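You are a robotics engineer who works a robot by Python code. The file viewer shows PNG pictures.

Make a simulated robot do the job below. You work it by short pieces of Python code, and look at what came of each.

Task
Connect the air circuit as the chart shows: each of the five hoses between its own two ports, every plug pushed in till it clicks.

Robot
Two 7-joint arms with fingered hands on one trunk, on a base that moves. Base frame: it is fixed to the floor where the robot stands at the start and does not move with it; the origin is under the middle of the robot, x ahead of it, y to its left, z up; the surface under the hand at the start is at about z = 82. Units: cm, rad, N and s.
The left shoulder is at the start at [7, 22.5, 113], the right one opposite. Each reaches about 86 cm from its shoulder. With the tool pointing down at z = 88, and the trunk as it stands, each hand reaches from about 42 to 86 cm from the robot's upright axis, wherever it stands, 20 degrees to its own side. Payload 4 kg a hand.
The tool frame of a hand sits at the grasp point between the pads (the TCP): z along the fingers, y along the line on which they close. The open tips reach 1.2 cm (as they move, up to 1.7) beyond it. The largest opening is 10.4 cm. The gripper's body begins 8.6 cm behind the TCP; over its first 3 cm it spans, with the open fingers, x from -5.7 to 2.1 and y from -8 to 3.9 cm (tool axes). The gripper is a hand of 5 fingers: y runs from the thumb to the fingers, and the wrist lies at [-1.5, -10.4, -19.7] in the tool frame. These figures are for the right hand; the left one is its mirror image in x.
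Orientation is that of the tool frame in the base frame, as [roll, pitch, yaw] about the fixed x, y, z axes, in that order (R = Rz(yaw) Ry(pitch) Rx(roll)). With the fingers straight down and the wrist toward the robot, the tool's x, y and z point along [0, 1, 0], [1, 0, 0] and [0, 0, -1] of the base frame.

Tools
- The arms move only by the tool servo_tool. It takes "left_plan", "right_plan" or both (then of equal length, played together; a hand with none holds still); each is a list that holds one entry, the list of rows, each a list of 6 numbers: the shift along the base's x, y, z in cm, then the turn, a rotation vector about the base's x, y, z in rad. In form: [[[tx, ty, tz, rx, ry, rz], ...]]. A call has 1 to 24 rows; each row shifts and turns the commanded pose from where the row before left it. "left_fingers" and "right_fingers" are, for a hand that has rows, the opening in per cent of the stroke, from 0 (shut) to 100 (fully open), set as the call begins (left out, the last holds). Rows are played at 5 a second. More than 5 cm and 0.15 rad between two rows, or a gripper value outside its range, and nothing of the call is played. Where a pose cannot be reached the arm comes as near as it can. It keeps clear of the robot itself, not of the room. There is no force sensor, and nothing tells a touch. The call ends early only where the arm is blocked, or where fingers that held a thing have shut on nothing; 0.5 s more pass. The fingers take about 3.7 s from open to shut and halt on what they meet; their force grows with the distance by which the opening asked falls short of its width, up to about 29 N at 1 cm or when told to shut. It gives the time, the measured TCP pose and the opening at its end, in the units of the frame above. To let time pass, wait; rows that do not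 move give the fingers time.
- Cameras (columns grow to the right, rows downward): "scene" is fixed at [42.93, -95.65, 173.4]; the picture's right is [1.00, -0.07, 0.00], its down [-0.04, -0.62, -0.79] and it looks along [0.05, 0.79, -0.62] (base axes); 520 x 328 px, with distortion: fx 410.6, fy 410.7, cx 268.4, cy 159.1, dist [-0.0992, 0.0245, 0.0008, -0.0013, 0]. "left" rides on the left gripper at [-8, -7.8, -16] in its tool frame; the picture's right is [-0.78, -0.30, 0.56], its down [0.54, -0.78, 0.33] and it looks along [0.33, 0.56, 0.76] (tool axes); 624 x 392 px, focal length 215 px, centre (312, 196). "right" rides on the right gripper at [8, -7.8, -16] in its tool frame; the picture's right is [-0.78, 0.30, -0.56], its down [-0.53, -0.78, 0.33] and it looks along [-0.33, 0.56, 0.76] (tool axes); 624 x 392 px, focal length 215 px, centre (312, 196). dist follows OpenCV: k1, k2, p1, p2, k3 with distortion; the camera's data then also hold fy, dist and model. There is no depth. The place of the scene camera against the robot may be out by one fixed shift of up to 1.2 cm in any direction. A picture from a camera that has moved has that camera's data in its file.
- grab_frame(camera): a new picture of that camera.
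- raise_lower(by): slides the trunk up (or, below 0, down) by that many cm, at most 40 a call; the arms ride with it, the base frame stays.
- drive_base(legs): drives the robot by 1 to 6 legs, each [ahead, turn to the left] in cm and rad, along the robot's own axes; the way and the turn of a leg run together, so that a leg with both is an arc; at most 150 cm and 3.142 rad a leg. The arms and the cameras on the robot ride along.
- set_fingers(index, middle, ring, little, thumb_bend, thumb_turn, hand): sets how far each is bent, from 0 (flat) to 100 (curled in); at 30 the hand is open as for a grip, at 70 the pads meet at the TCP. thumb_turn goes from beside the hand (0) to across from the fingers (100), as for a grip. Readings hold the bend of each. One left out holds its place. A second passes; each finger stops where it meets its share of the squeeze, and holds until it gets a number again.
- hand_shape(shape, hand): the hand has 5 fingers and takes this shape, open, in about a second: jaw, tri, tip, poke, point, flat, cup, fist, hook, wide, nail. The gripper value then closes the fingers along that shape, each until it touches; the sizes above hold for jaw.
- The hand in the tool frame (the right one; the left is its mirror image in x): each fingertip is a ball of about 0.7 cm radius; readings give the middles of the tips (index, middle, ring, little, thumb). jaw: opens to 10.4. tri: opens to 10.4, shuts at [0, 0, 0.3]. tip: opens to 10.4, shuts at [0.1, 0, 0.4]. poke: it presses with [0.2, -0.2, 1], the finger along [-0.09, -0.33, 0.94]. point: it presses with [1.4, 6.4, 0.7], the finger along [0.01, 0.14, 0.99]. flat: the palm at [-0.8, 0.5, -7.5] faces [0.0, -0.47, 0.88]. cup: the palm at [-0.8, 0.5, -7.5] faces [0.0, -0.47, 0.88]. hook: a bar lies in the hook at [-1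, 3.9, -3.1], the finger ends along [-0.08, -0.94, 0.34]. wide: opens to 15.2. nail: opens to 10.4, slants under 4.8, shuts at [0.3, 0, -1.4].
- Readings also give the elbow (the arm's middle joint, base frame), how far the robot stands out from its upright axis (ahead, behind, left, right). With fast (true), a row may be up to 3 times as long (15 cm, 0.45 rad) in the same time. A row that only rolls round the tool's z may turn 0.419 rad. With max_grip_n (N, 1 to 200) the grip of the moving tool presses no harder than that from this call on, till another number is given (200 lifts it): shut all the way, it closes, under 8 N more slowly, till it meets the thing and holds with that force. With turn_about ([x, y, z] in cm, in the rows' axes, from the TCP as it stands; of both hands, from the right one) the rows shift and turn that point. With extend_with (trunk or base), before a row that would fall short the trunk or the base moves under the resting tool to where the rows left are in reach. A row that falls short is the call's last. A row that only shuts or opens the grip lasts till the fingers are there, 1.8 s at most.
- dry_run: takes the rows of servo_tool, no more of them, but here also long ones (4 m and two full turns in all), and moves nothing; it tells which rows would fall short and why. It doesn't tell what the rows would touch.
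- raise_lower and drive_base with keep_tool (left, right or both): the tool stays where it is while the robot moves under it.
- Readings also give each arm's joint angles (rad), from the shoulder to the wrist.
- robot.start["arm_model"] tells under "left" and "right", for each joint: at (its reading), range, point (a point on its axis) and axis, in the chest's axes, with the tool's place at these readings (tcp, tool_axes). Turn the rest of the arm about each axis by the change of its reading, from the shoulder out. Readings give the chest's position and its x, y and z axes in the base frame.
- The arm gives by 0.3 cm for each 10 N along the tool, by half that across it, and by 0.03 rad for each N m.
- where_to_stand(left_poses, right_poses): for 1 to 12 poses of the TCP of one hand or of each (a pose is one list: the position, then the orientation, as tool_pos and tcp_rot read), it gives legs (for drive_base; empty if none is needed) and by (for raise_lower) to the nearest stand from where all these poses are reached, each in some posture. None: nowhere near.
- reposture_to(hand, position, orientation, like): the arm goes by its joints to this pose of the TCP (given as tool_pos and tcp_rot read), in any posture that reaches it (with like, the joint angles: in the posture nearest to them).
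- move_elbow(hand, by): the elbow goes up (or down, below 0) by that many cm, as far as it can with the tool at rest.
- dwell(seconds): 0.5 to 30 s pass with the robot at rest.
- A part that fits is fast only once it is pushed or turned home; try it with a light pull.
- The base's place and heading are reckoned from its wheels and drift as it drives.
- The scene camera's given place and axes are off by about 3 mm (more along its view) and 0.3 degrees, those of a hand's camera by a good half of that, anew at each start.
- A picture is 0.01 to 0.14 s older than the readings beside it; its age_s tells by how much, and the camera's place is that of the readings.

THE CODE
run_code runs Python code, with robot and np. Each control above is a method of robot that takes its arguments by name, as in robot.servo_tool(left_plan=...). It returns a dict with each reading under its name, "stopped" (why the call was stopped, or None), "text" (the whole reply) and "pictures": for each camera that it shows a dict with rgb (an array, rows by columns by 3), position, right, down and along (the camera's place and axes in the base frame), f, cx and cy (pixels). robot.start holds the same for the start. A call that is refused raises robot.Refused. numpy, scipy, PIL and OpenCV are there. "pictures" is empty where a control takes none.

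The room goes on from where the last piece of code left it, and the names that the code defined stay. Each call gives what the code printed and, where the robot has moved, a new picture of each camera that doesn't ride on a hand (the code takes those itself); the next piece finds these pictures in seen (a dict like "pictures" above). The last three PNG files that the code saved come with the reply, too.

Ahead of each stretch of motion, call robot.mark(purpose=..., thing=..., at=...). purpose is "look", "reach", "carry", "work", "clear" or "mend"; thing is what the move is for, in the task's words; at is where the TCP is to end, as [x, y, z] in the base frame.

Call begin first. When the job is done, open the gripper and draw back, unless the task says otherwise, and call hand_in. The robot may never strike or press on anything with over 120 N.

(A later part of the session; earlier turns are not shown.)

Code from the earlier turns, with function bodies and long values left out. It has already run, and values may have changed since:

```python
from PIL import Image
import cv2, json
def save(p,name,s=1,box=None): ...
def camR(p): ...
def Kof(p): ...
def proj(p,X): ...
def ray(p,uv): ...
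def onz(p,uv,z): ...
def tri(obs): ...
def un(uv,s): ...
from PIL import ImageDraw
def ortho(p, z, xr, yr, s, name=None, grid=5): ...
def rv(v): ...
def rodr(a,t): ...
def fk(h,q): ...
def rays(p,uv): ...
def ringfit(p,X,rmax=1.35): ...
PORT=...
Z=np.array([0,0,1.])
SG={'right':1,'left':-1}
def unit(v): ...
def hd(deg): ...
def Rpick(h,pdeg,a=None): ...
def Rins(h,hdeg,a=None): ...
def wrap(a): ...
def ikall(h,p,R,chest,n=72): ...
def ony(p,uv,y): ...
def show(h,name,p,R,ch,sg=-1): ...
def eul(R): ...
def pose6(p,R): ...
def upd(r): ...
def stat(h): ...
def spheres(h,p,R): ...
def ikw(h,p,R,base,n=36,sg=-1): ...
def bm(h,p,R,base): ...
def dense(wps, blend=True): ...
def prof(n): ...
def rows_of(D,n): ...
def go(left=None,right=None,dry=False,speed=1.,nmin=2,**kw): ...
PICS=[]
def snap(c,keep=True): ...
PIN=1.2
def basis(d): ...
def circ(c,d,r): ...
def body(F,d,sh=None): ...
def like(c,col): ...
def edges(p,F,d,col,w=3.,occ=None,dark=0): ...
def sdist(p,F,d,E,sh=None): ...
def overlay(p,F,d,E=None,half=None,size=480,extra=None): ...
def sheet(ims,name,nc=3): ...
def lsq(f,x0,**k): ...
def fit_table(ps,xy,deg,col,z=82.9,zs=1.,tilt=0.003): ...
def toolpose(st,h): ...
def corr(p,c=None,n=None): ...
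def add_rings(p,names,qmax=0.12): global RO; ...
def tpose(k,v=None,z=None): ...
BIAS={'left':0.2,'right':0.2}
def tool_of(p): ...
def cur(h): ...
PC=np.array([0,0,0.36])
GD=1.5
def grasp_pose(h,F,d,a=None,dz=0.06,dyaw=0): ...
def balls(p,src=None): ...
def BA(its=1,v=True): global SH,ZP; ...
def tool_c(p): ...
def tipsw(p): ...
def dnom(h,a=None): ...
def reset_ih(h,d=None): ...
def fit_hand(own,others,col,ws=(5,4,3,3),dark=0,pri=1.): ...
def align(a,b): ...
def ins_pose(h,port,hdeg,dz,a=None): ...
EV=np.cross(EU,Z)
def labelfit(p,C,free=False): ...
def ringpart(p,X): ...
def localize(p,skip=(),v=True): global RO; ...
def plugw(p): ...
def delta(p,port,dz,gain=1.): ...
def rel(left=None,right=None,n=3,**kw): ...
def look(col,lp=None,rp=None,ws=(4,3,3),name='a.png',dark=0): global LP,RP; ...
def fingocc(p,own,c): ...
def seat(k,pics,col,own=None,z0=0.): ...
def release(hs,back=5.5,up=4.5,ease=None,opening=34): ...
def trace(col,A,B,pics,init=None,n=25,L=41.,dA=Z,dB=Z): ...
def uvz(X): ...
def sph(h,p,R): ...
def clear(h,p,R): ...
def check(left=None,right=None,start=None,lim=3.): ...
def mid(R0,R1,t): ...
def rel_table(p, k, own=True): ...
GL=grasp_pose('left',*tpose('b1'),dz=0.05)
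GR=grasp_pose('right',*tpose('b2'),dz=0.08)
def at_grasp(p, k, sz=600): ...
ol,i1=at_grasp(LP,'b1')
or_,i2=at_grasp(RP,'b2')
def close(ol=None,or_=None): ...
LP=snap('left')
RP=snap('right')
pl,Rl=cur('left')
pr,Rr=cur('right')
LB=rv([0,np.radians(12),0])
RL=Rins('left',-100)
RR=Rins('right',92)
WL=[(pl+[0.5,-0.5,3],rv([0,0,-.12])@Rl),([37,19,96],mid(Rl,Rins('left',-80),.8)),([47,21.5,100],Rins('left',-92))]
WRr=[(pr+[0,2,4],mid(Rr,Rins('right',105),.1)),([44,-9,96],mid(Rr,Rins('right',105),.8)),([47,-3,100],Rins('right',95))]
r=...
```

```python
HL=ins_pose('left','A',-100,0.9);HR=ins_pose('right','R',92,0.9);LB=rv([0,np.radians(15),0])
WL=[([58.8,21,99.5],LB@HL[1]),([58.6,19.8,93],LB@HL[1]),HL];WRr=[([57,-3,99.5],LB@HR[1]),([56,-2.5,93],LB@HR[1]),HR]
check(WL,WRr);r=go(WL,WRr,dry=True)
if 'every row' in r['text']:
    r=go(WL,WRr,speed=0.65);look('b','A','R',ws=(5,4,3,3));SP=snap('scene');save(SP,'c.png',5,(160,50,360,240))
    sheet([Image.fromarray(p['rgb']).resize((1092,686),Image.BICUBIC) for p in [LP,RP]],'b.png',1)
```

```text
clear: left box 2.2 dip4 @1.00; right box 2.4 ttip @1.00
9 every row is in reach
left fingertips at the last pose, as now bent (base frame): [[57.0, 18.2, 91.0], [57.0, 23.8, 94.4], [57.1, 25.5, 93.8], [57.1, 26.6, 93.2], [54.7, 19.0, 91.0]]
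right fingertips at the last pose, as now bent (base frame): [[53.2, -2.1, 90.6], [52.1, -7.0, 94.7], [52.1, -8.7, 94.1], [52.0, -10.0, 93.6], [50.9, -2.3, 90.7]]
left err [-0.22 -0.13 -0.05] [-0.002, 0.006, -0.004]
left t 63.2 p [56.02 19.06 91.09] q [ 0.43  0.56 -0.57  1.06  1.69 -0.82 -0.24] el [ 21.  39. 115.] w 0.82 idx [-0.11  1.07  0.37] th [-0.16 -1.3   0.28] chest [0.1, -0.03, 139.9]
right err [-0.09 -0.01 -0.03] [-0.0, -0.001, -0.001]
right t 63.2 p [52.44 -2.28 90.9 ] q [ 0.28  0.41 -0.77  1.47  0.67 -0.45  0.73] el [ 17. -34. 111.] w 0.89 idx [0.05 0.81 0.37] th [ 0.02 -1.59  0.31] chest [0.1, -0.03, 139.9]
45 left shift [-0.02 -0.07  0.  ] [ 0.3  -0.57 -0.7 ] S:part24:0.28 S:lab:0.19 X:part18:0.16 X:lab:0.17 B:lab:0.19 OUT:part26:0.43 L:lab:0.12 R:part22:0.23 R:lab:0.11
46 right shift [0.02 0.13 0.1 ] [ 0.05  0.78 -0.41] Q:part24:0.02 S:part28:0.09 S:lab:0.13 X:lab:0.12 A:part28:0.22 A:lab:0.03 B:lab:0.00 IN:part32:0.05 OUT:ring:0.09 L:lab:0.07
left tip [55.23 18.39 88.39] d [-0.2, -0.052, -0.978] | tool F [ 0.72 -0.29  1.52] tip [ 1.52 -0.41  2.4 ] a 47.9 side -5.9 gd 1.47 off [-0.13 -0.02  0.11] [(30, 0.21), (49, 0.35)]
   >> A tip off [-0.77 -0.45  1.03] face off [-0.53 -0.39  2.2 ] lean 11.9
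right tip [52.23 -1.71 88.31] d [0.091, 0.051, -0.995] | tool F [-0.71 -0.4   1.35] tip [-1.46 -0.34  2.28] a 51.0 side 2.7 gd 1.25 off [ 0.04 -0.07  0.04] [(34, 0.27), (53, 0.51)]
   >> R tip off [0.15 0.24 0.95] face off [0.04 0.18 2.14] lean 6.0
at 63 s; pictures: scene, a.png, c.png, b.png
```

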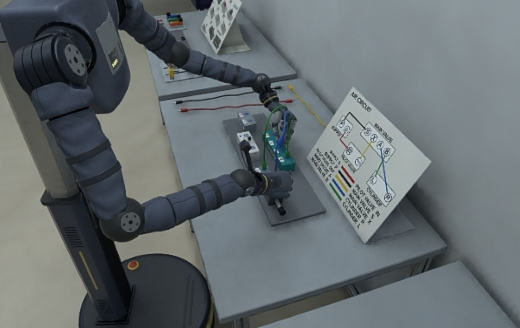

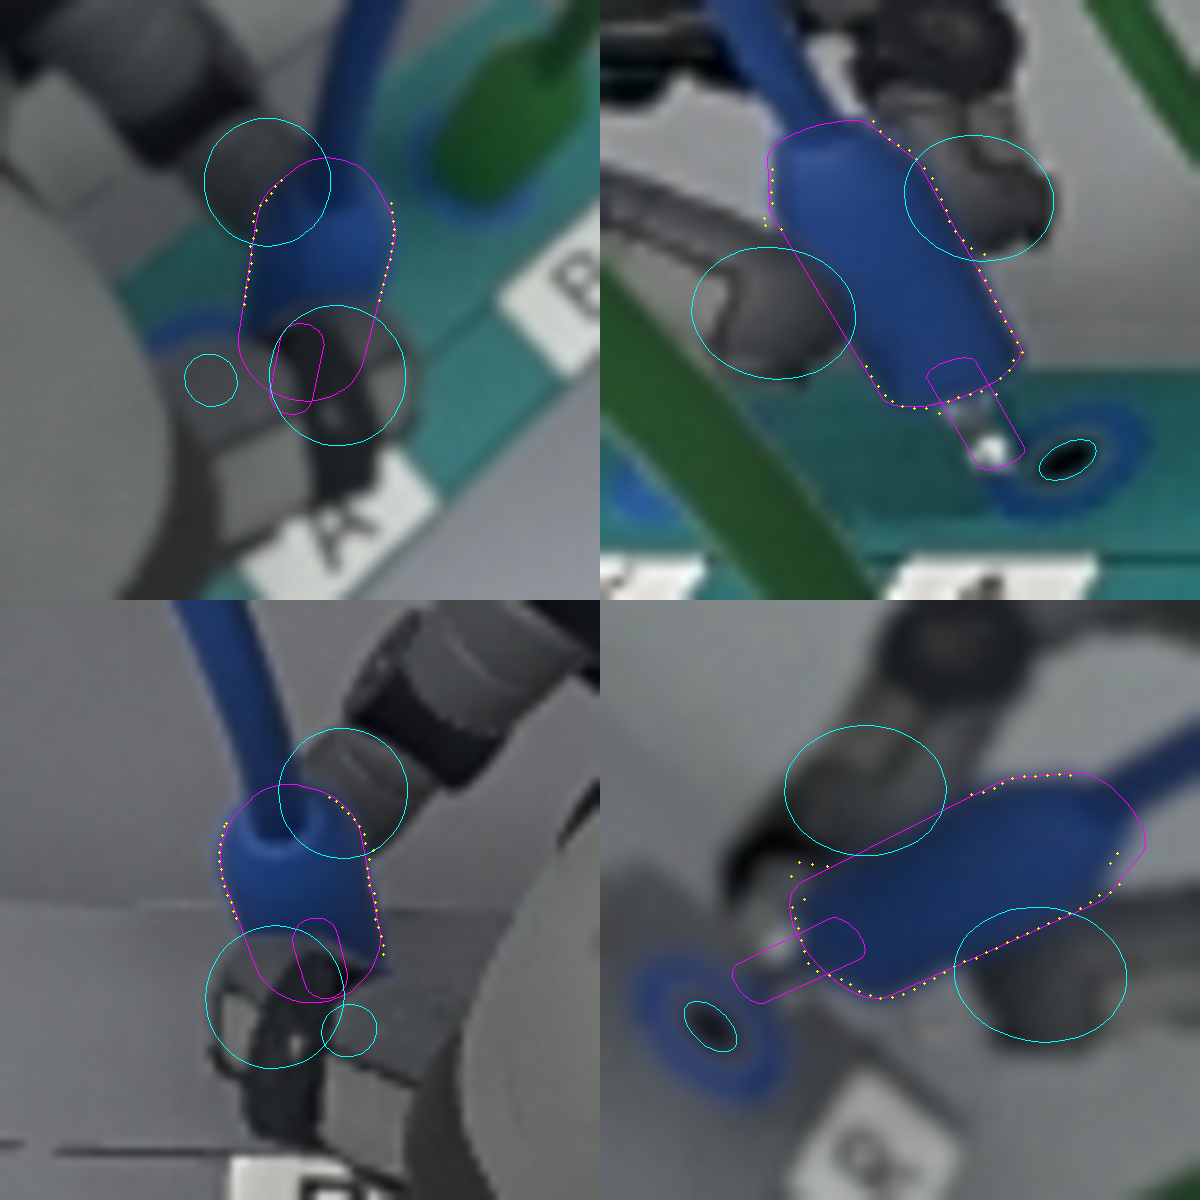

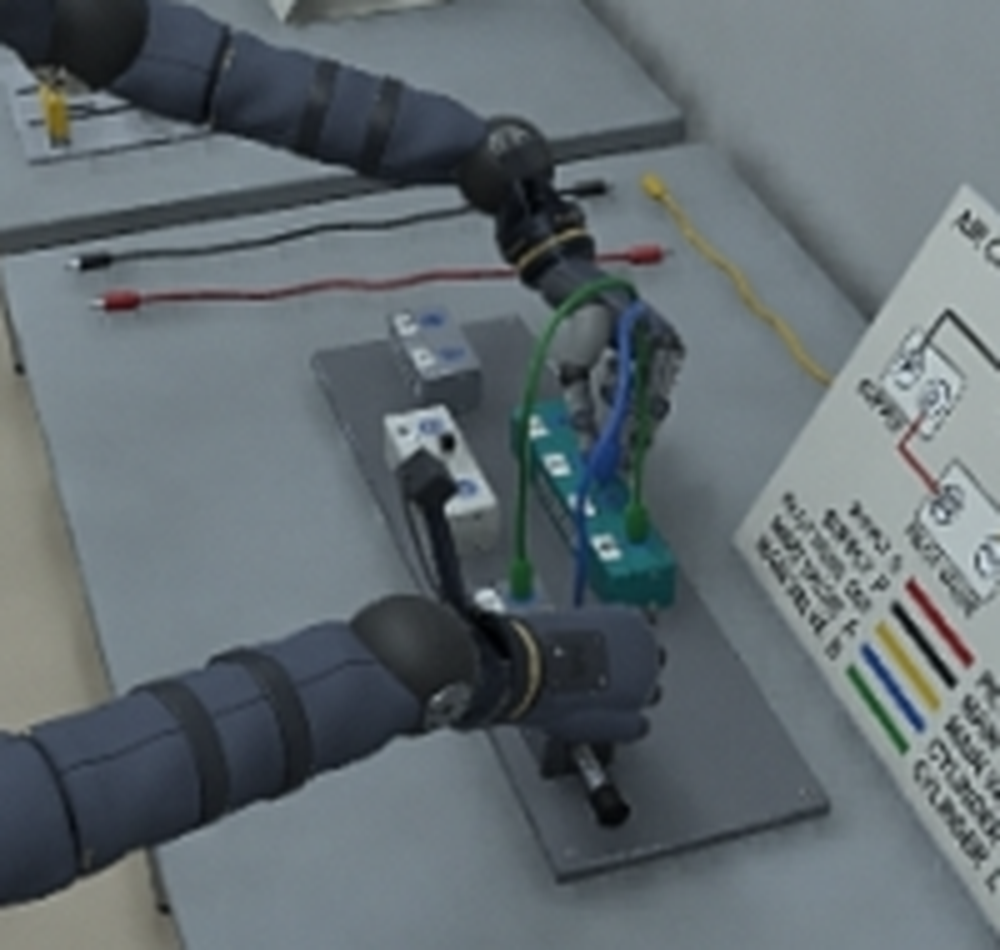

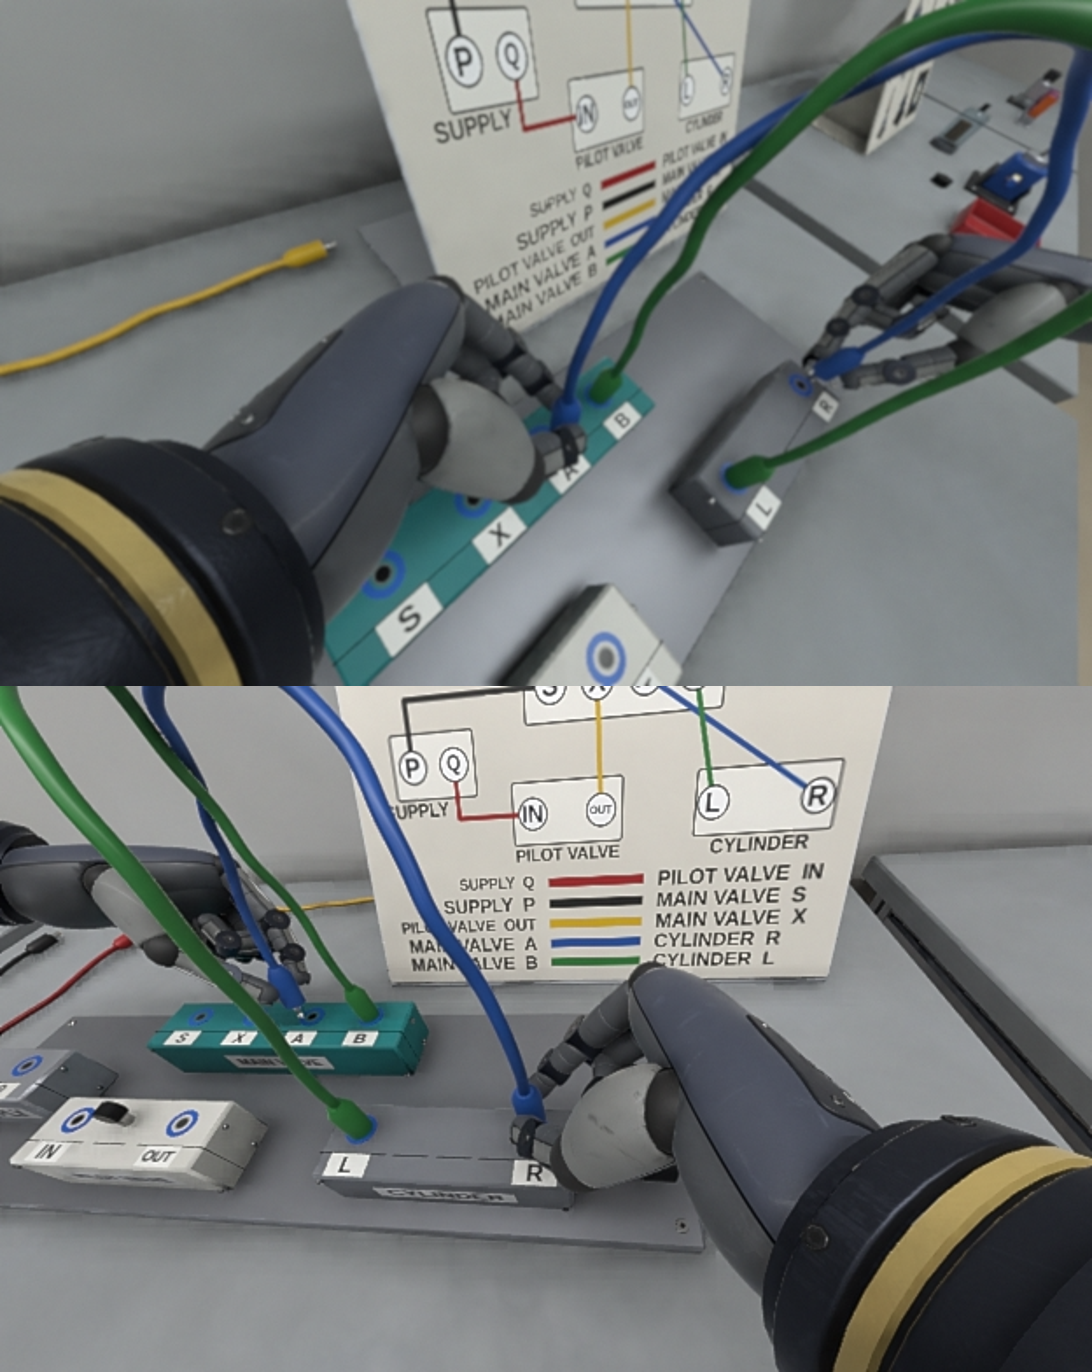

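```python
rel(delta(LP,'A',0.3,0.9),delta(RP,'R',0.3,0.9),4);look('b','A','R')
```

```text
left t 64.5 p [56.35 19.39 90.41] q [ 0.36  0.55 -0.52  1.12  1.73 -0.7  -0.44] el [ 19.  39. 114.] w 0.83 idx [-0.08  0.99  0.36] th [ 0.05 -1.33  0.29] chest [0.07, -0.04, 139.89]
right t 64.5 p [52.58 -2.29 90.18] q [ 0.32  0.39 -0.77  1.44  0.68 -0.56  0.75] el [ 18. -34. 111.] w 0.89 idx [0.05 0.81 0.37] th [ 0.02 -1.59  0.31] chest [0.07, -0.04, 139.89]
48 left shift [-0.04 -0.13  0.12] [ 0.47 -0.2  -0.41] S:part36:0.39 S:lab:0.15 X:part23:0.13 X:lab:0.17 A:lab:0.12 B:lab:0.13 OUT:part19:0.60 L:lab:0.30 R:part30:0.13
49 right shift [-0.05  0.    0.07] [ 0.13 -0.08 -0.52] S:lab:0.03 X:part30:0.41 A:part32:0.12 A:lab:0.04 B:lab:0.08 IN:part34:0.10 OUT:ring:0.01 L:lab:0.10
left tip [56.23 18.86 87.65] d [0.047, -0.009, -0.999] | tool F [ 0.82 -0.21  1.51] tip [ 1.64 -0.26  2.39] a 47.4 side -2.3 gd 1.44 off [-0.14  0.01  0.13] [(35, 0.25), (43, 0.26)]
   >> A tip off [0.22 0.02 0.29] face off [0.17 0.03 1.49] lean 2.8
right tip [52.05 -1.95 87.43] d [-0.014, 0.009, -1.0] | tool F [-0.77 -0.4   1.49] tip [-1.53 -0.37  2.42] a 51.0 side 1.2 gd 1.40 off [ 0.07 -0.04  0.06] [(32, 0.17), (41, 0.58)]
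   >> R tip off [-0.03  0.01  0.06] face off [-0.02 -0.01  1.26] lean 0.9
at 64 s; pictures: scene, a.png
```

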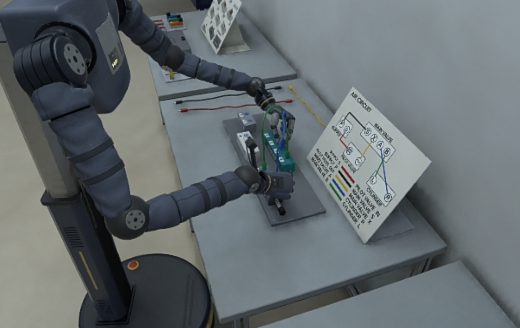

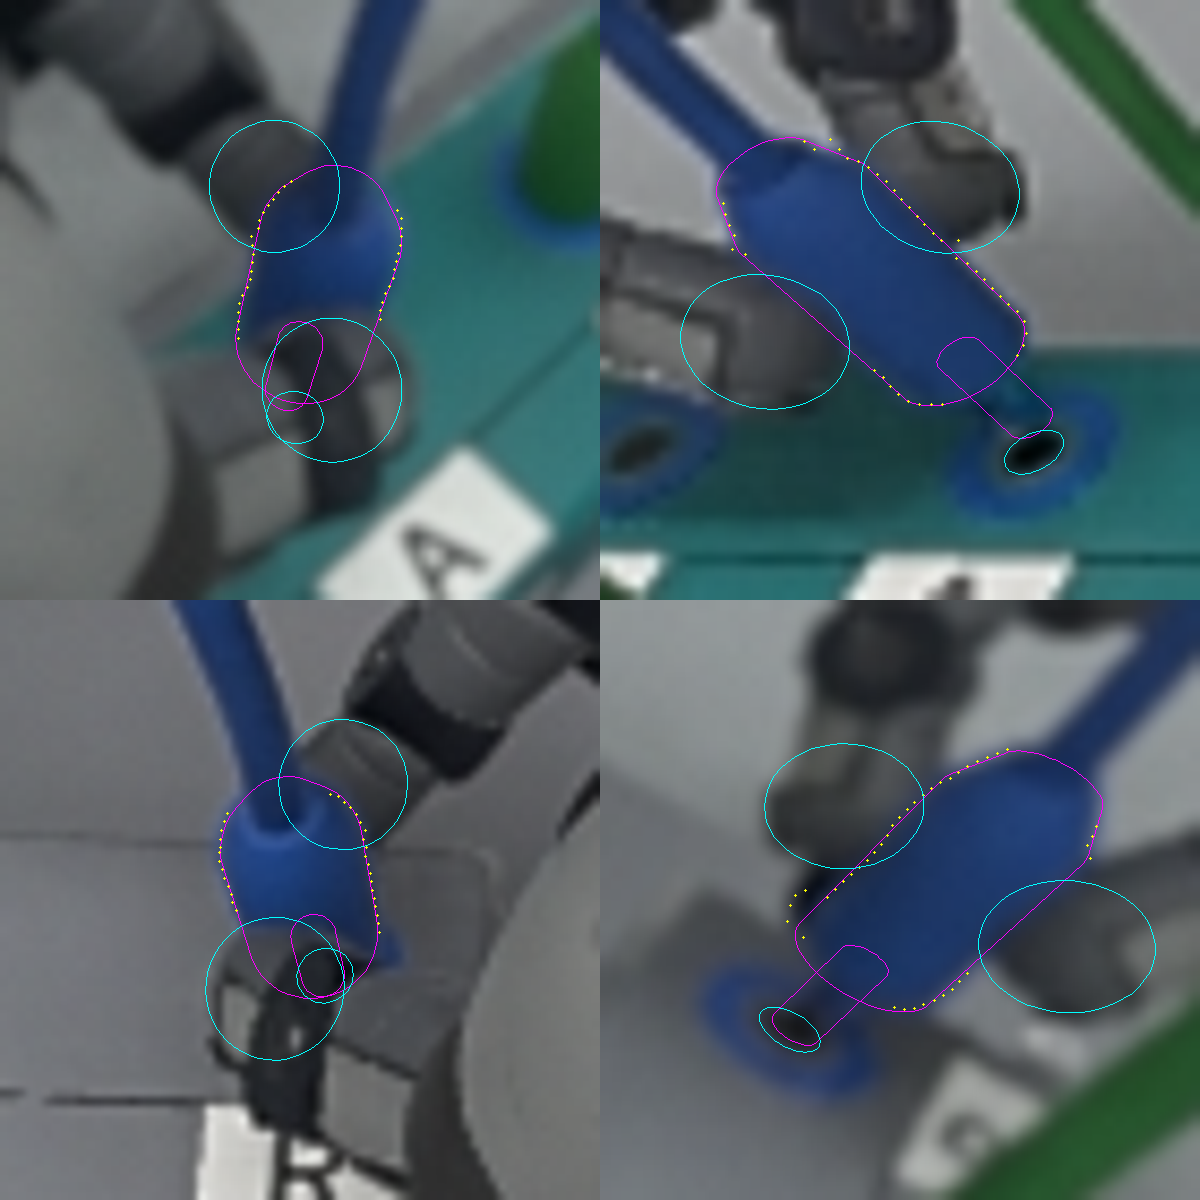

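```python
robot.mark(purpose='work',thing='blue plugs into main valve A and cylinder R',at=[56.2,19.4,88.6])
def rowsgo(left=None,right=None,**kw):
    a={h+'_plan':[[[float(v) for v in np.r_[x,np.zeros(6)][:6]] for x in X]] for h,X in [('left',left),('right',right)] if X is not None}
    r=upd(robot.servo_tool(**a,**kw))
    for h in ['left','right']:
        if h+'_plan' in a: stat(h)
    return r
def feed(p,port,depth=0.55,gain=0.):
    x=delta(p,port,-depth,gain);w=np.array([.03,.12,.25,.3,.3]);u=np.array([.7,.3,0,0,0])
    return [np.r_[x[:2]*u[i],x[2]*w[i],x[3:]*u[i]] for i in range(5)]
def step(col,lp,rp,left=None,right=None,**kw):
    t0=[tool_c(LP)[0],tool_c(RP)[0]];rowsgo(left,right);look(col,lp,rp,**kw)
    for t,p,X in zip(t0,[LP,RP],[left,right]):
        if X is not None: print(p['cam'],'cmd',np.sum([x[:3] for x in X],axis=0),'moved',tool_c(p)[0]-t)
step('b','A','R',feed(LP,'A'),feed(RP,'R'))
```

```text
left t 66.0 p [56.04 19.36 89.86] q [ 0.35  0.53 -0.51  1.08  1.75 -0.7  -0.48] el [ 19.  38. 114.] w 0.9 idx [-0.23  1.01  0.38] th [-0.12 -1.33  0.39] chest [-0.13, 0.11, 139.94]
right t 66.0 p [52.62 -2.41 89.94] q [ 0.33  0.4  -0.8   1.42  0.69 -0.53  0.75] el [ 19. -34. 111.] w 0.88 idx [0.05 0.81 0.37] th [ 0.11 -1.49  0.2 ] chest [-0.13, 0.11, 139.94]
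50 left shift [ 0.06 -0.09 -0.04] [ 1.29  0.89 -1.68] S:part34:0.24 S:lab:0.13 X:lab:0.04 A:lab:0.04 B:lab:0.06 OUT:part21:0.30 L:lab:0.10 R:part29:0.22
51 right shift [ 0.04  0.04 -0.02] [ 0.26 -0.52 -0.14] S:lab:0.09 A:part27:0.14 A:lab:0.05 B:lab:0.03 IN:part36:0.01 OUT:ring:0.05 L:lab:0.11
left tip [56.01 18.71 86.91] d [0.066, -0.06, -0.996] | tool F [ 0.75 -0.21  1.6 ] tip [ 1.53 -0.23  2.52] a 49.9 side -0.7 gd 1.53 off [-0.06 -0.03  0.05] [(29, 0.46), (39, 0.4)]
   >> A tip off [ 0.01 -0.13 -0.45] face off [-0.07 -0.06  0.74] lean 5.1
right tip [52.09 -2.01 87.18] d [-0.062, -0.012, -0.998] | tool F [-0.69 -0.43  1.45] tip [-1.46 -0.47  2.37] a 49.8 side -1.8 gd 1.39 off [ 0.13 -0.05  0.11] [(33, 0.13), (39, 0.57)]
   >> R tip off [ 0.02 -0.05 -0.19] face off [ 0.09 -0.04  1.01] lean 3.6
left cmd [-0.22 -0.02 -0.84] moved [-0.22  0.03 -0.73]
right cmd [ 0.03 -0.01 -0.61] moved [ 0.13 -0.08 -0.33]
at 66 s; pictures: scene, a.png
```

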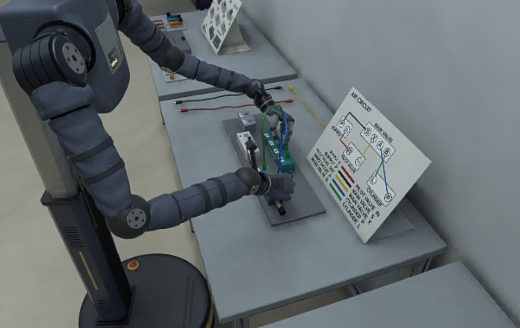

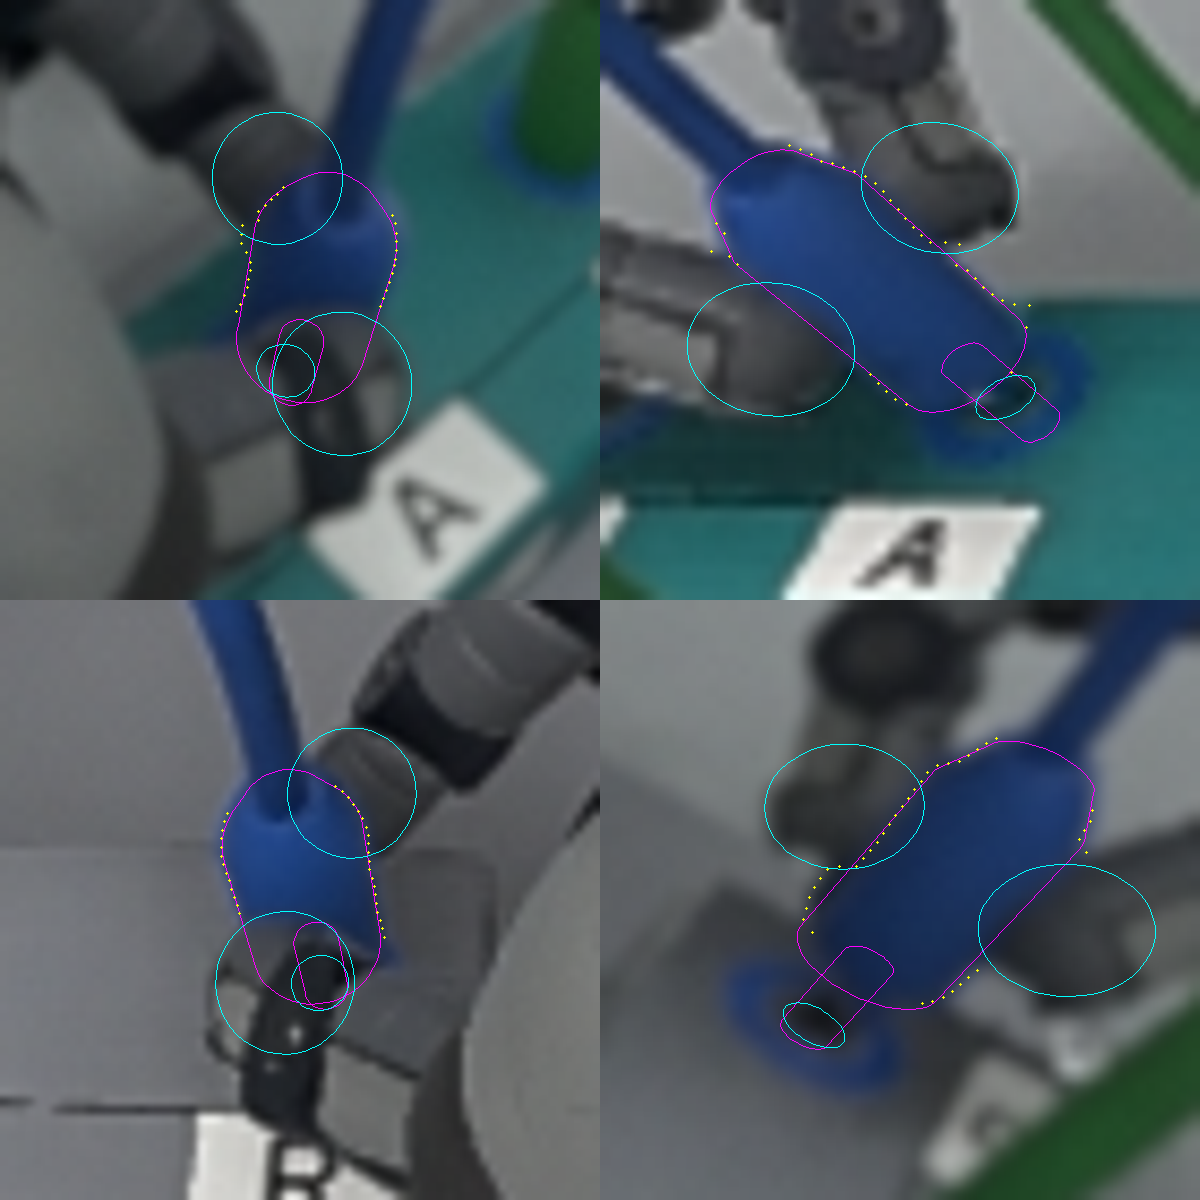

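```python
def zoom(p,X,half=3.,size=500,gain=2.,marks=()):
    # virtual upright view centred on X
    q=corr(p);X=np.array(X,float);a=unit(X-q['position']);r=unit(np.cross(a,Z));dn=np.cross(a,r);g=np.linspace(-half,half,size);U,V=np.meshgrid(g,g)
    uv=proj(q,X+U.reshape(-1,1)*r+V.reshape(-1,1)*dn).reshape(size,size,2).astype(np.float32)
    im=cv2.remap(p['rgb'].astype(np.float32),uv[...,0],uv[...,1],cv2.INTER_CUBIC);im=Image.fromarray(np.clip(im*gain,0,255).astype(np.uint8));dr=ImageDraw.Draw(im);D=np.linalg.norm(X-q['position'])
    for m in marks:
        m=np.atleast_2d(m)-q['position'];xy=(np.c_[m@r,m@dn]/(m@a)[:,None]*D+half)/(2*half)*(size-1);dr.line([tuple(x) for x in xy],fill=(255,0,255))
    return im
ax=lambda k:[[PORT[k],PORT[k]+4*Z]]+[[PORT[k]+z*Z-.15*EV,PORT[k]+z*Z+.15*EV] for z in [1.2,4.2]]
sheet([zoom(PICS[i],PORT['R']+1.7*Z,2.6,marks=ax('R')) for i in [45,48,50,46,49,51]],'a.png',3)
for i in [46,49,51]: print(tool_c(PICS[i])[0],tool_of(PICS[i])[0],PICS[i]['st']['right_tool_pos'],PICS[i]['st']['right_tcp_rot'],PICS[i]['st']['right_joint angles'])
```

```text
[52.46 -2.13 91.  ] [52.44 -2.28 90.9 ] [52.4, -2.21, 90.77] [3.08, -0.727, 1.646] [0.283, 0.41, -0.77, 1.466, 0.672, -0.454, 0.728]
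[52.53 -2.29 90.25] [52.58 -2.29 90.18] [52.58, -2.56, 90.2] [-3.095, -0.689, 1.577] [0.318, 0.394, -0.773, 1.443, 0.675, -0.559, 0.75]
[52.66 -2.38 89.92] [52.62 -2.41 89.94] [52.6, -2.68, 89.73] [-3.101, -0.691, 1.579] [0.33, 0.4, -0.796, 1.421, 0.689, -0.531, 0.752]
at 66 s; pictures: a.png
```

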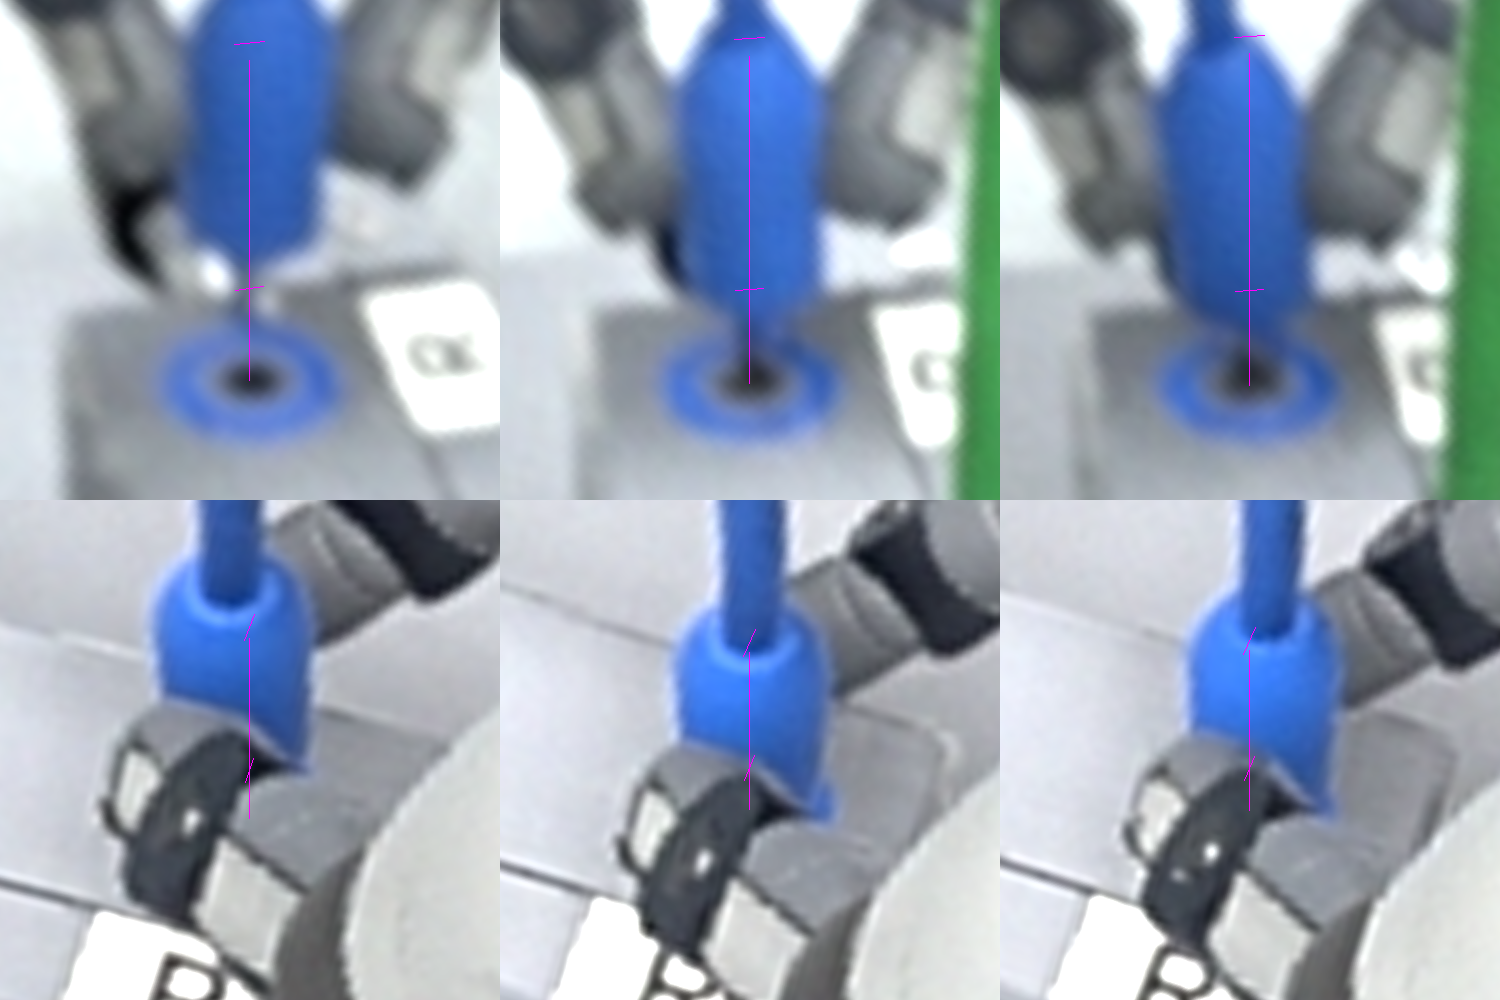

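```python
step('b','A','R',[[0.05,0,-.15],[0.03,0,-.2],[0,0,-.2],[0,0,-.2],[0,0,-.2],[0,0,-.2]],[[0,0,.35],[-.03,.17,.05],[0,0,-.1],[0,0,-.15],[0,0,-.15],[0,0,-.05]])
sheet([zoom(p,PORT['R']+1.7*Z,2.6,marks=ax('R')) for p in [LP,RP]],'b.png',3)
```

```text
left t 67.7 p [56.34 19.34 89.08] q [ 0.36  0.51 -0.5   1.04  1.76 -0.71 -0.53] el [ 19.  38. 113.] w 0.76 idx [-0.11  1.04  0.38] th [-0.14 -1.22  0.2 ] chest [-0.13, -0.07, 140.03]
right t 67.7 p [52.56 -2.37 89.82] q [ 0.33  0.4  -0.8   1.42  0.69 -0.53  0.75] el [ 18. -34. 112.] w 0.76 idx [0.05 0.81 0.37] th [ 0.11 -1.49  0.2 ] chest [-0.13, -0.07, 140.03]
52 left shift [-0.12 -0.03 -0.04] [0.96 0.47 0.54] S:part28:0.11 S:lab:0.09 X:lab:0.08 A:lab:0.04 B:lab:0.10 OUT:part20:0.28 L:lab:0.05
53 right shift [-0.01  0.09  0.06] [-0.37  0.57 -0.76] S:lab:0.06 A:lab:0.03 B:lab:0.05 IN:part36:0.01 OUT:ring:0.05 L:lab:0.04
left tip [56.04 18.59 86.09] d [0.012, -0.086, -0.996] | tool F [ 0.71 -0.22  1.71] tip [ 1.45 -0.3   2.65] a 51.8 side -3.7 gd 1.63 off [-0.18 -0.02  0.14] [(27, 0.16), (41, 0.4)]
   >> A tip off [ 0.04 -0.25 -1.28] face off [ 0.03 -0.14 -0.08] lean 5.0
right tip [51.95 -1.88 87.18] d [-0.081, -0.009, -0.997] | tool F [-0.64 -0.44  1.44] tip [-1.41 -0.5   2.36] a 50.0 side -2.8 gd 1.35 off [ 0.14 -0.04  0.12] [(32, 0.14), (40, 0.73)]
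   >> R tip off [-0.13  0.08 -0.19] face off [-0.03  0.09  1.01] lean 4.7
left cmd [ 0.08  0.   -1.15] moved [ 0.11  0.02 -0.78]
right cmd [-0.03  0.17 -0.05] moved [-0.11  0.11 -0.04]
at 68 s; pictures: scene, a.png, b.png
```

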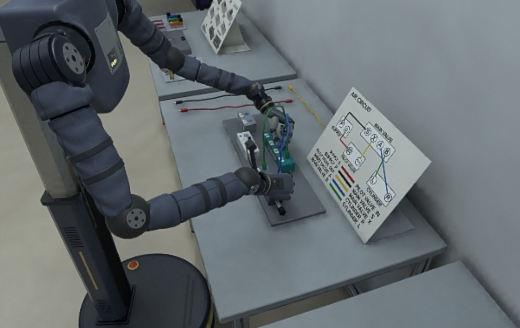

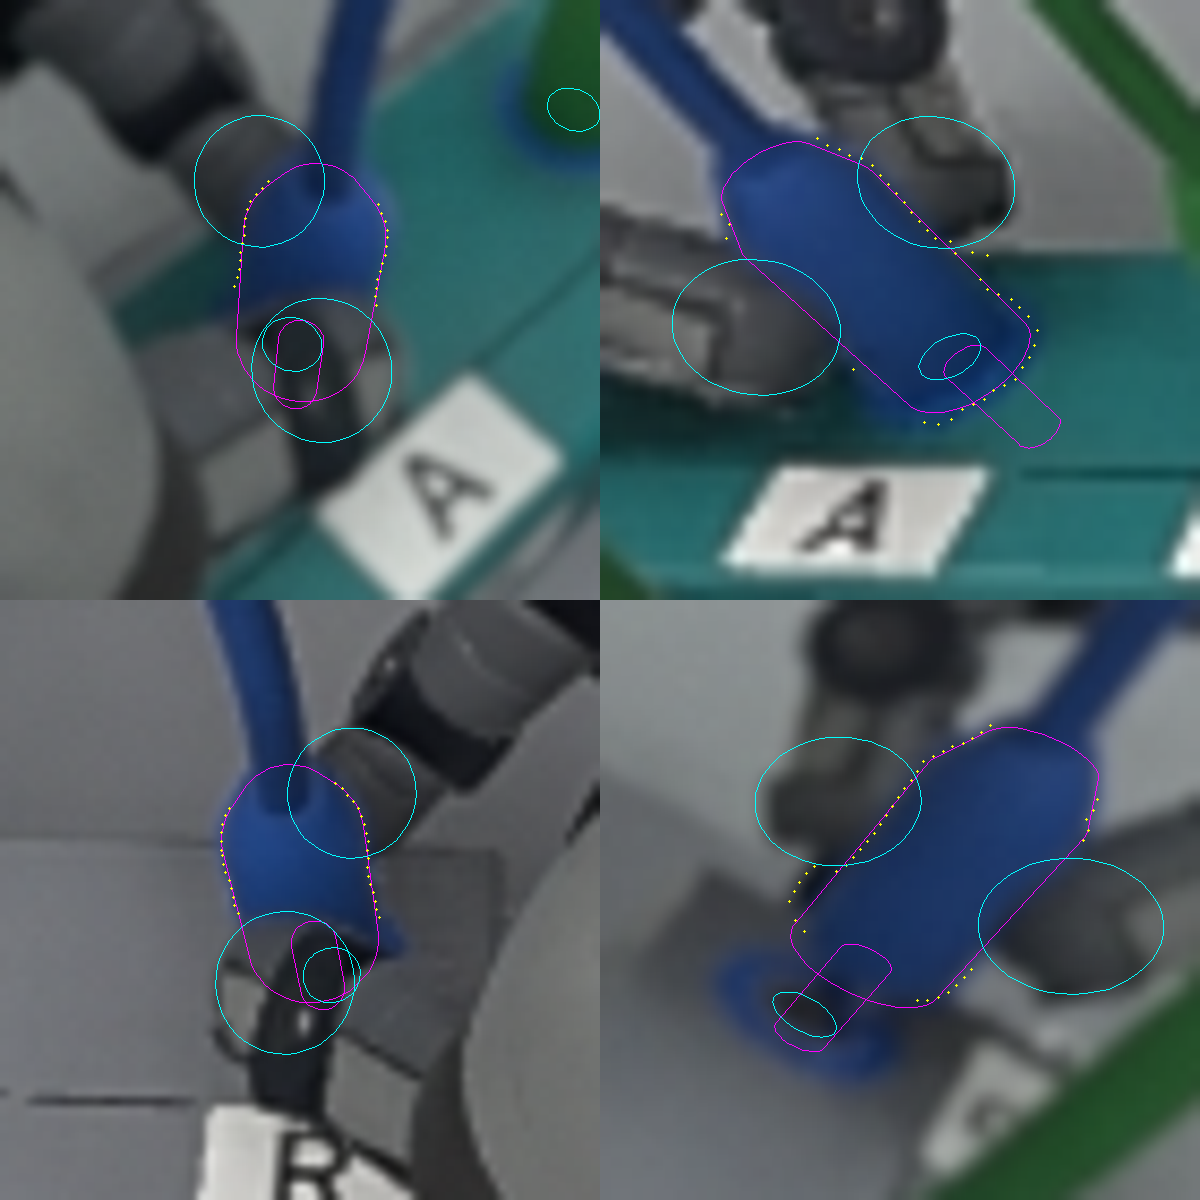

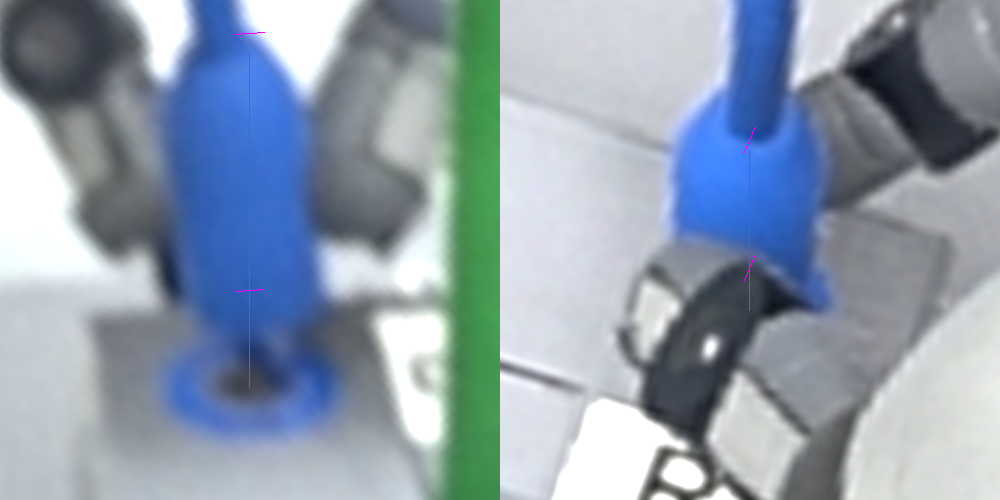

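```python
x=delta(RP,'R',0.15,1.0);print(x);x[1]+=0.04;x[2]=0.55
zA=[zoom(p,PORT['A']+1.7*Z,2.6,marks=ax('A')) for p in [LP,RP]]
step('b','A','R',[[0,0,.25],[0,0,.25],[0,0,.25],[0,0,.15]],[[0,0,.4],np.r_[x[:2]*.4,.15,x[3:]*.4],np.r_[x[:2]*.4,0,x[3:]*.4],np.r_[x[:2]*.2,0,x[3:]*.2]])
sheet([zoom(p,PORT['R']+1.7*Z,2.6,marks=ax('R')) for p in [LP,RP]],'b.png',3)
sheet(zA+[zoom(p,PORT['A']+1.7*Z,2.6,marks=ax('A')) for p in [LP,RP]],'c.png',2)
```

```text
[-0.09 -0.1   0.38  0.01 -0.08  0.  ]
left t 69.2 p [56.11 19.41 89.23] q [ 0.35  0.52 -0.51  1.07  1.74 -0.7  -0.5 ] el [ 19.  38. 113.] w 0.82 idx [-0.11  1.04  0.38] th [ 0.09 -1.27  0.37] chest [-0.0, 0.05, 139.99]
right t 69.2 p [52.49 -2.34 90.3 ] q [ 0.29  0.4  -0.78  1.45  0.63 -0.47  0.75] el [ 17. -34. 111.] w 0.75 idx [0.05 0.81 0.37] th [-0.06 -1.51  0.21] chest [-0.0, 0.05, 139.99]
54 left shift [-0.   -0.18  0.02] [ 0.39 -0.41 -0.5 ] S:part28:0.14 S:lab:0.13 X:lab:0.13 A:lab:0.05 B:lab:0.09 OUT:part21:0.36 L:lab:0.18 R:part26:0.10
55 right shift [ 0.01  0.07 -0.04] [ 0.1  -0.26  0.25] S:part24:0.13 S:lab:0.04 X:lab:0.17 A:lab:0.07 B:lab:0.09 IN:part36:0.03 OUT:ring:0.02 L:lab:0.09
left tip [56.17 18.54 86.14] d [0.096, -0.101, -0.99] | tool F [ 0.88 -0.11  1.79] tip [ 1.62 -0.07  2.74] a 52.0 side 1.7 gd 1.67 off [-0.13 -0.04  0.1 ] [(25, 0.22), (41, 0.51)]
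   >> A tip off [ 0.17 -0.3  -1.23] face off [ 0.05 -0.18 -0.04] lean 8.0
right tip [52.28 -1.94 87.36] d [0.109, 0.005, -0.994] | tool F [-0.82 -0.4   1.52] tip [-1.58 -0.32  2.45] a 50.4 side 4.0 gd 1.46 off [ 0.12 -0.15  0.11] [(31, 0.21), (62, 0.6)]
   >> R tip off [ 0.2   0.02 -0.01] face off [0.07 0.01 1.19] lean 6.3
left cmd [0.  0.  0.9] moved [-0.1  -0.09  0.22]
right cmd [-0.09 -0.06  0.55] moved [-0.06 -0.    0.39]
at 69 s; pictures: scene, a.png, b.png, c.png
```

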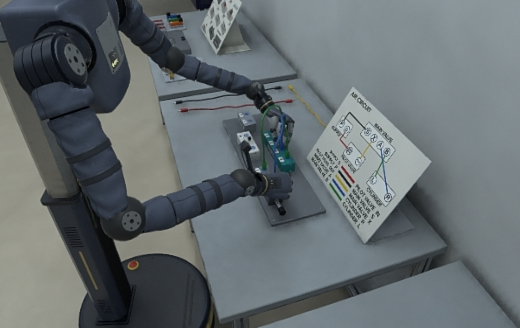

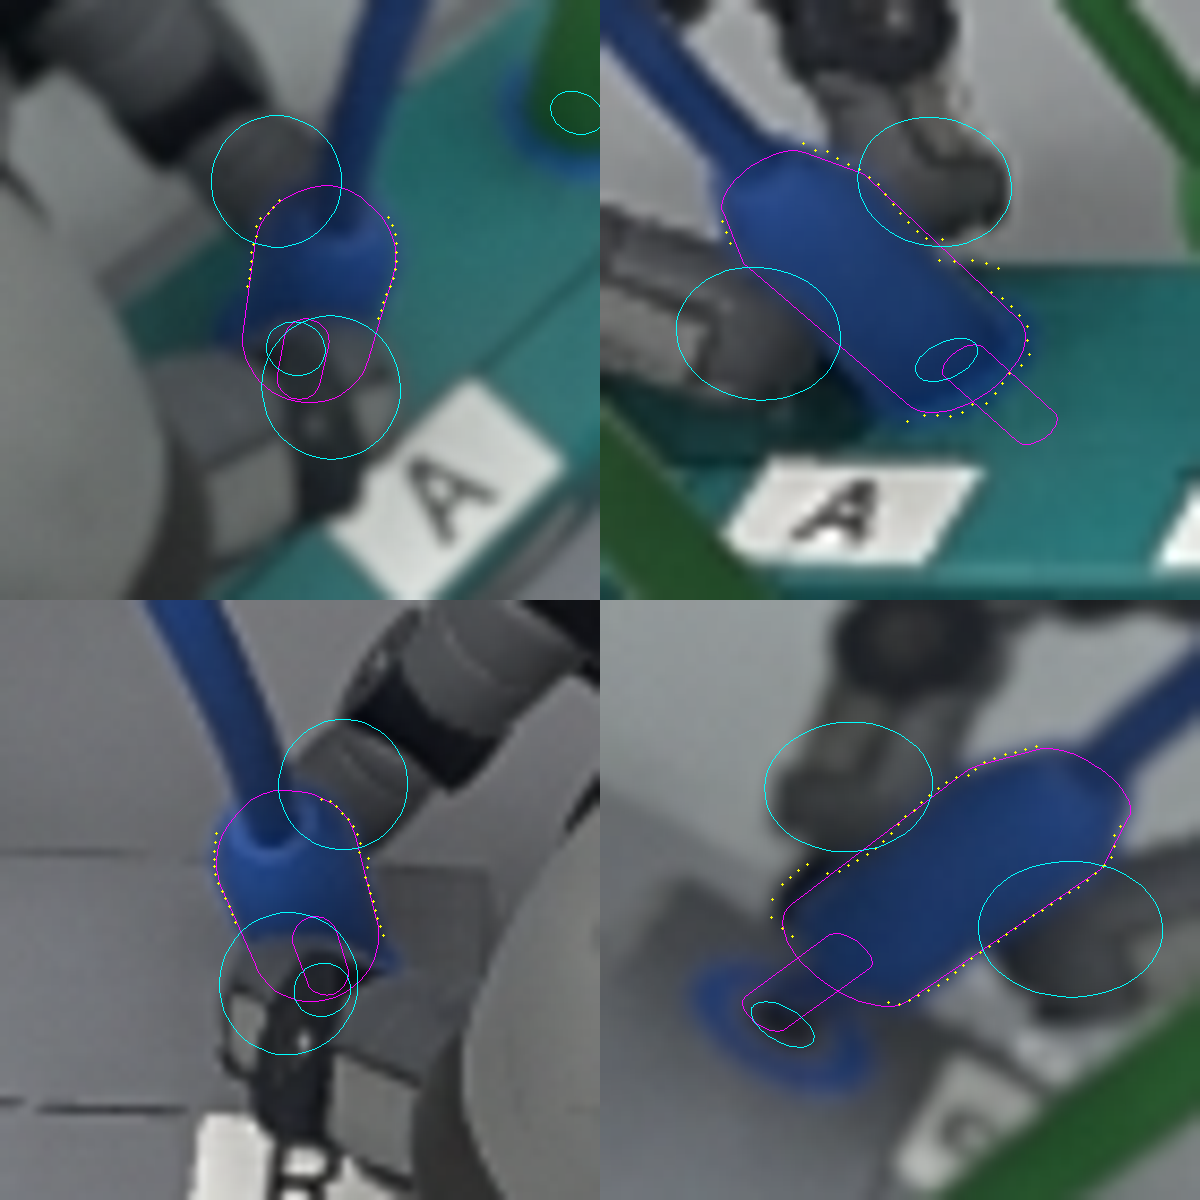

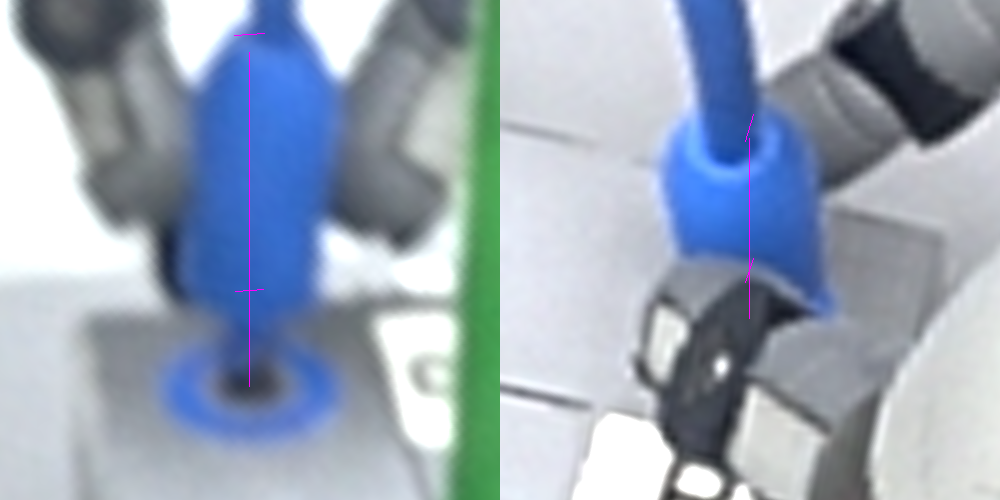

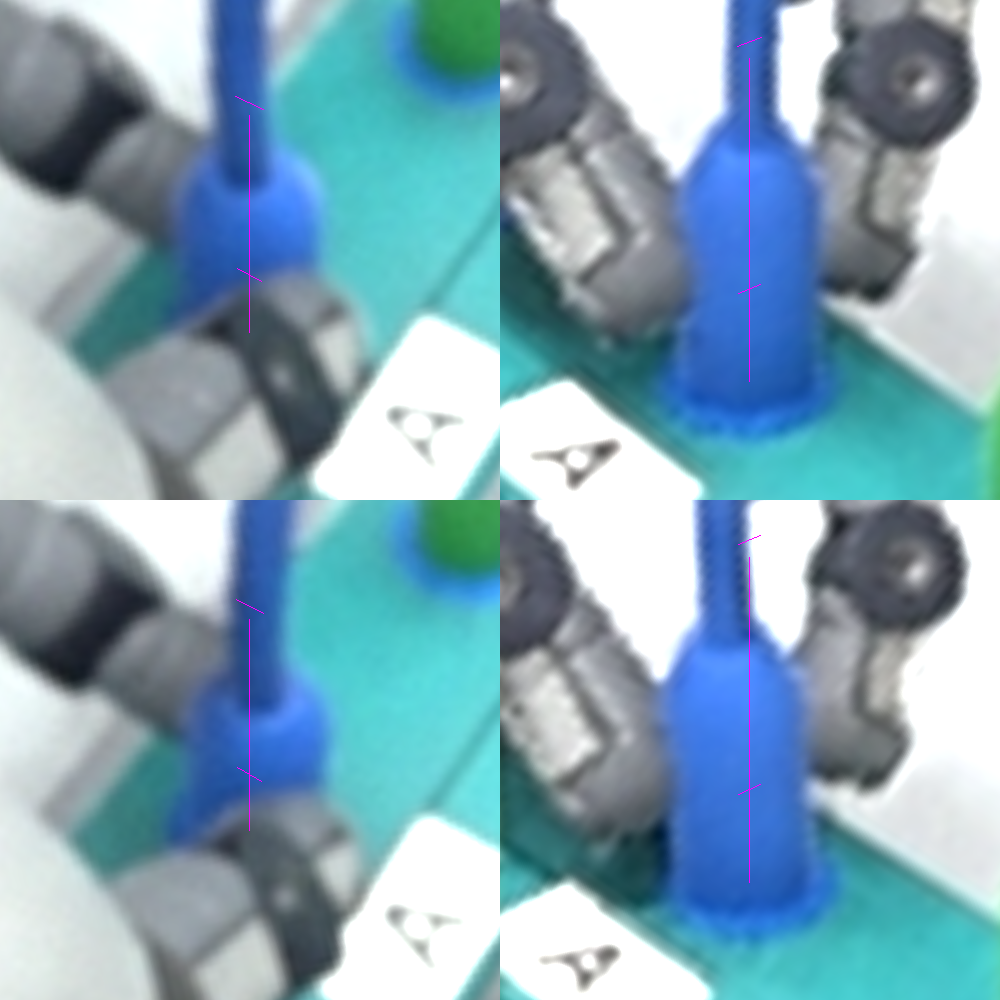

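```python
t,R=tool_c(RP);F,d=plugw(RP);tip=F+PIN*d;w=np.array([0,0.08,0]);s=tip+[-0.13,0.06,0.12]+rv(w)@(t-tip)-t;print(s)
step('b',None,'R',[[0,0,-.2],[0,0,-.15]]+[[0,0,0]]*5,[np.r_[s*.6,w*.6],np.r_[s*.4,w*.4],[0,0,-.03],[0,0,-.1],[0,0,-.15],[0,0,-.17],[0,0,-.15]])
sheet([zoom(p,PORT['R']+1.7*Z,2.6,marks=ax('R')) for p in [LP,RP]],'b.png',3)
```

```text
[0.1  0.06 0.09]
left t 71.1 p [56.23 19.46 89.11] q [ 0.36  0.52 -0.5   1.06  1.75 -0.71 -0.51] el [ 19.  38. 113.] w 0.7 idx [-0.11  1.04  0.38] th [ 0.02 -1.18  0.22] chest [0.01, 0.01, 139.99]
right t 71.1 p [52.58 -2.15 89.82] q [ 0.33  0.4  -0.79  1.42  0.7  -0.53  0.75] el [ 18. -34. 111.] w 0.75 idx [0.05 0.81 0.37] th [-0.09 -1.55  0.32] chest [0.01, 0.01, 139.99]
56 left shift [-0.1  -0.12  0.04] [ 0.54 -0.24  0.11] S:part28:0.16 S:lab:0.14 X:lab:0.11 A:lab:0.08 B:lab:0.09 OUT:part21:0.49 L:lab:0.08
57 right shift [-0.   -0.03 -0.02] [ 0.04 -1.41 -0.94] S:lab:0.01 A:lab:0.15 B:lab:0.03 IN:part36:0.02 OUT:ring:0.02 L:lab:0.17
right tip [52.13 -1.86 87.06] d [0.013, -0.009, -1.0] | tool F [-0.72 -0.4   1.43] tip [-1.5  -0.34  2.34] a 49.5 side 2.8 gd 1.28 off [ 0.13 -0.09  0.11] [(32, 0.16), (55, 0.46)]
   >> R tip off [ 0.06  0.1  -0.31] face off [0.04 0.11 0.89] lean 0.9
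left cmd [ 0.    0.   -0.35] moved [ 0.01  0.11 -0.1 ]
right cmd [ 0.1   0.06 -0.51] moved [ 0.09  0.08 -0.46]
at 71 s; pictures: scene, a.png, b.png
```

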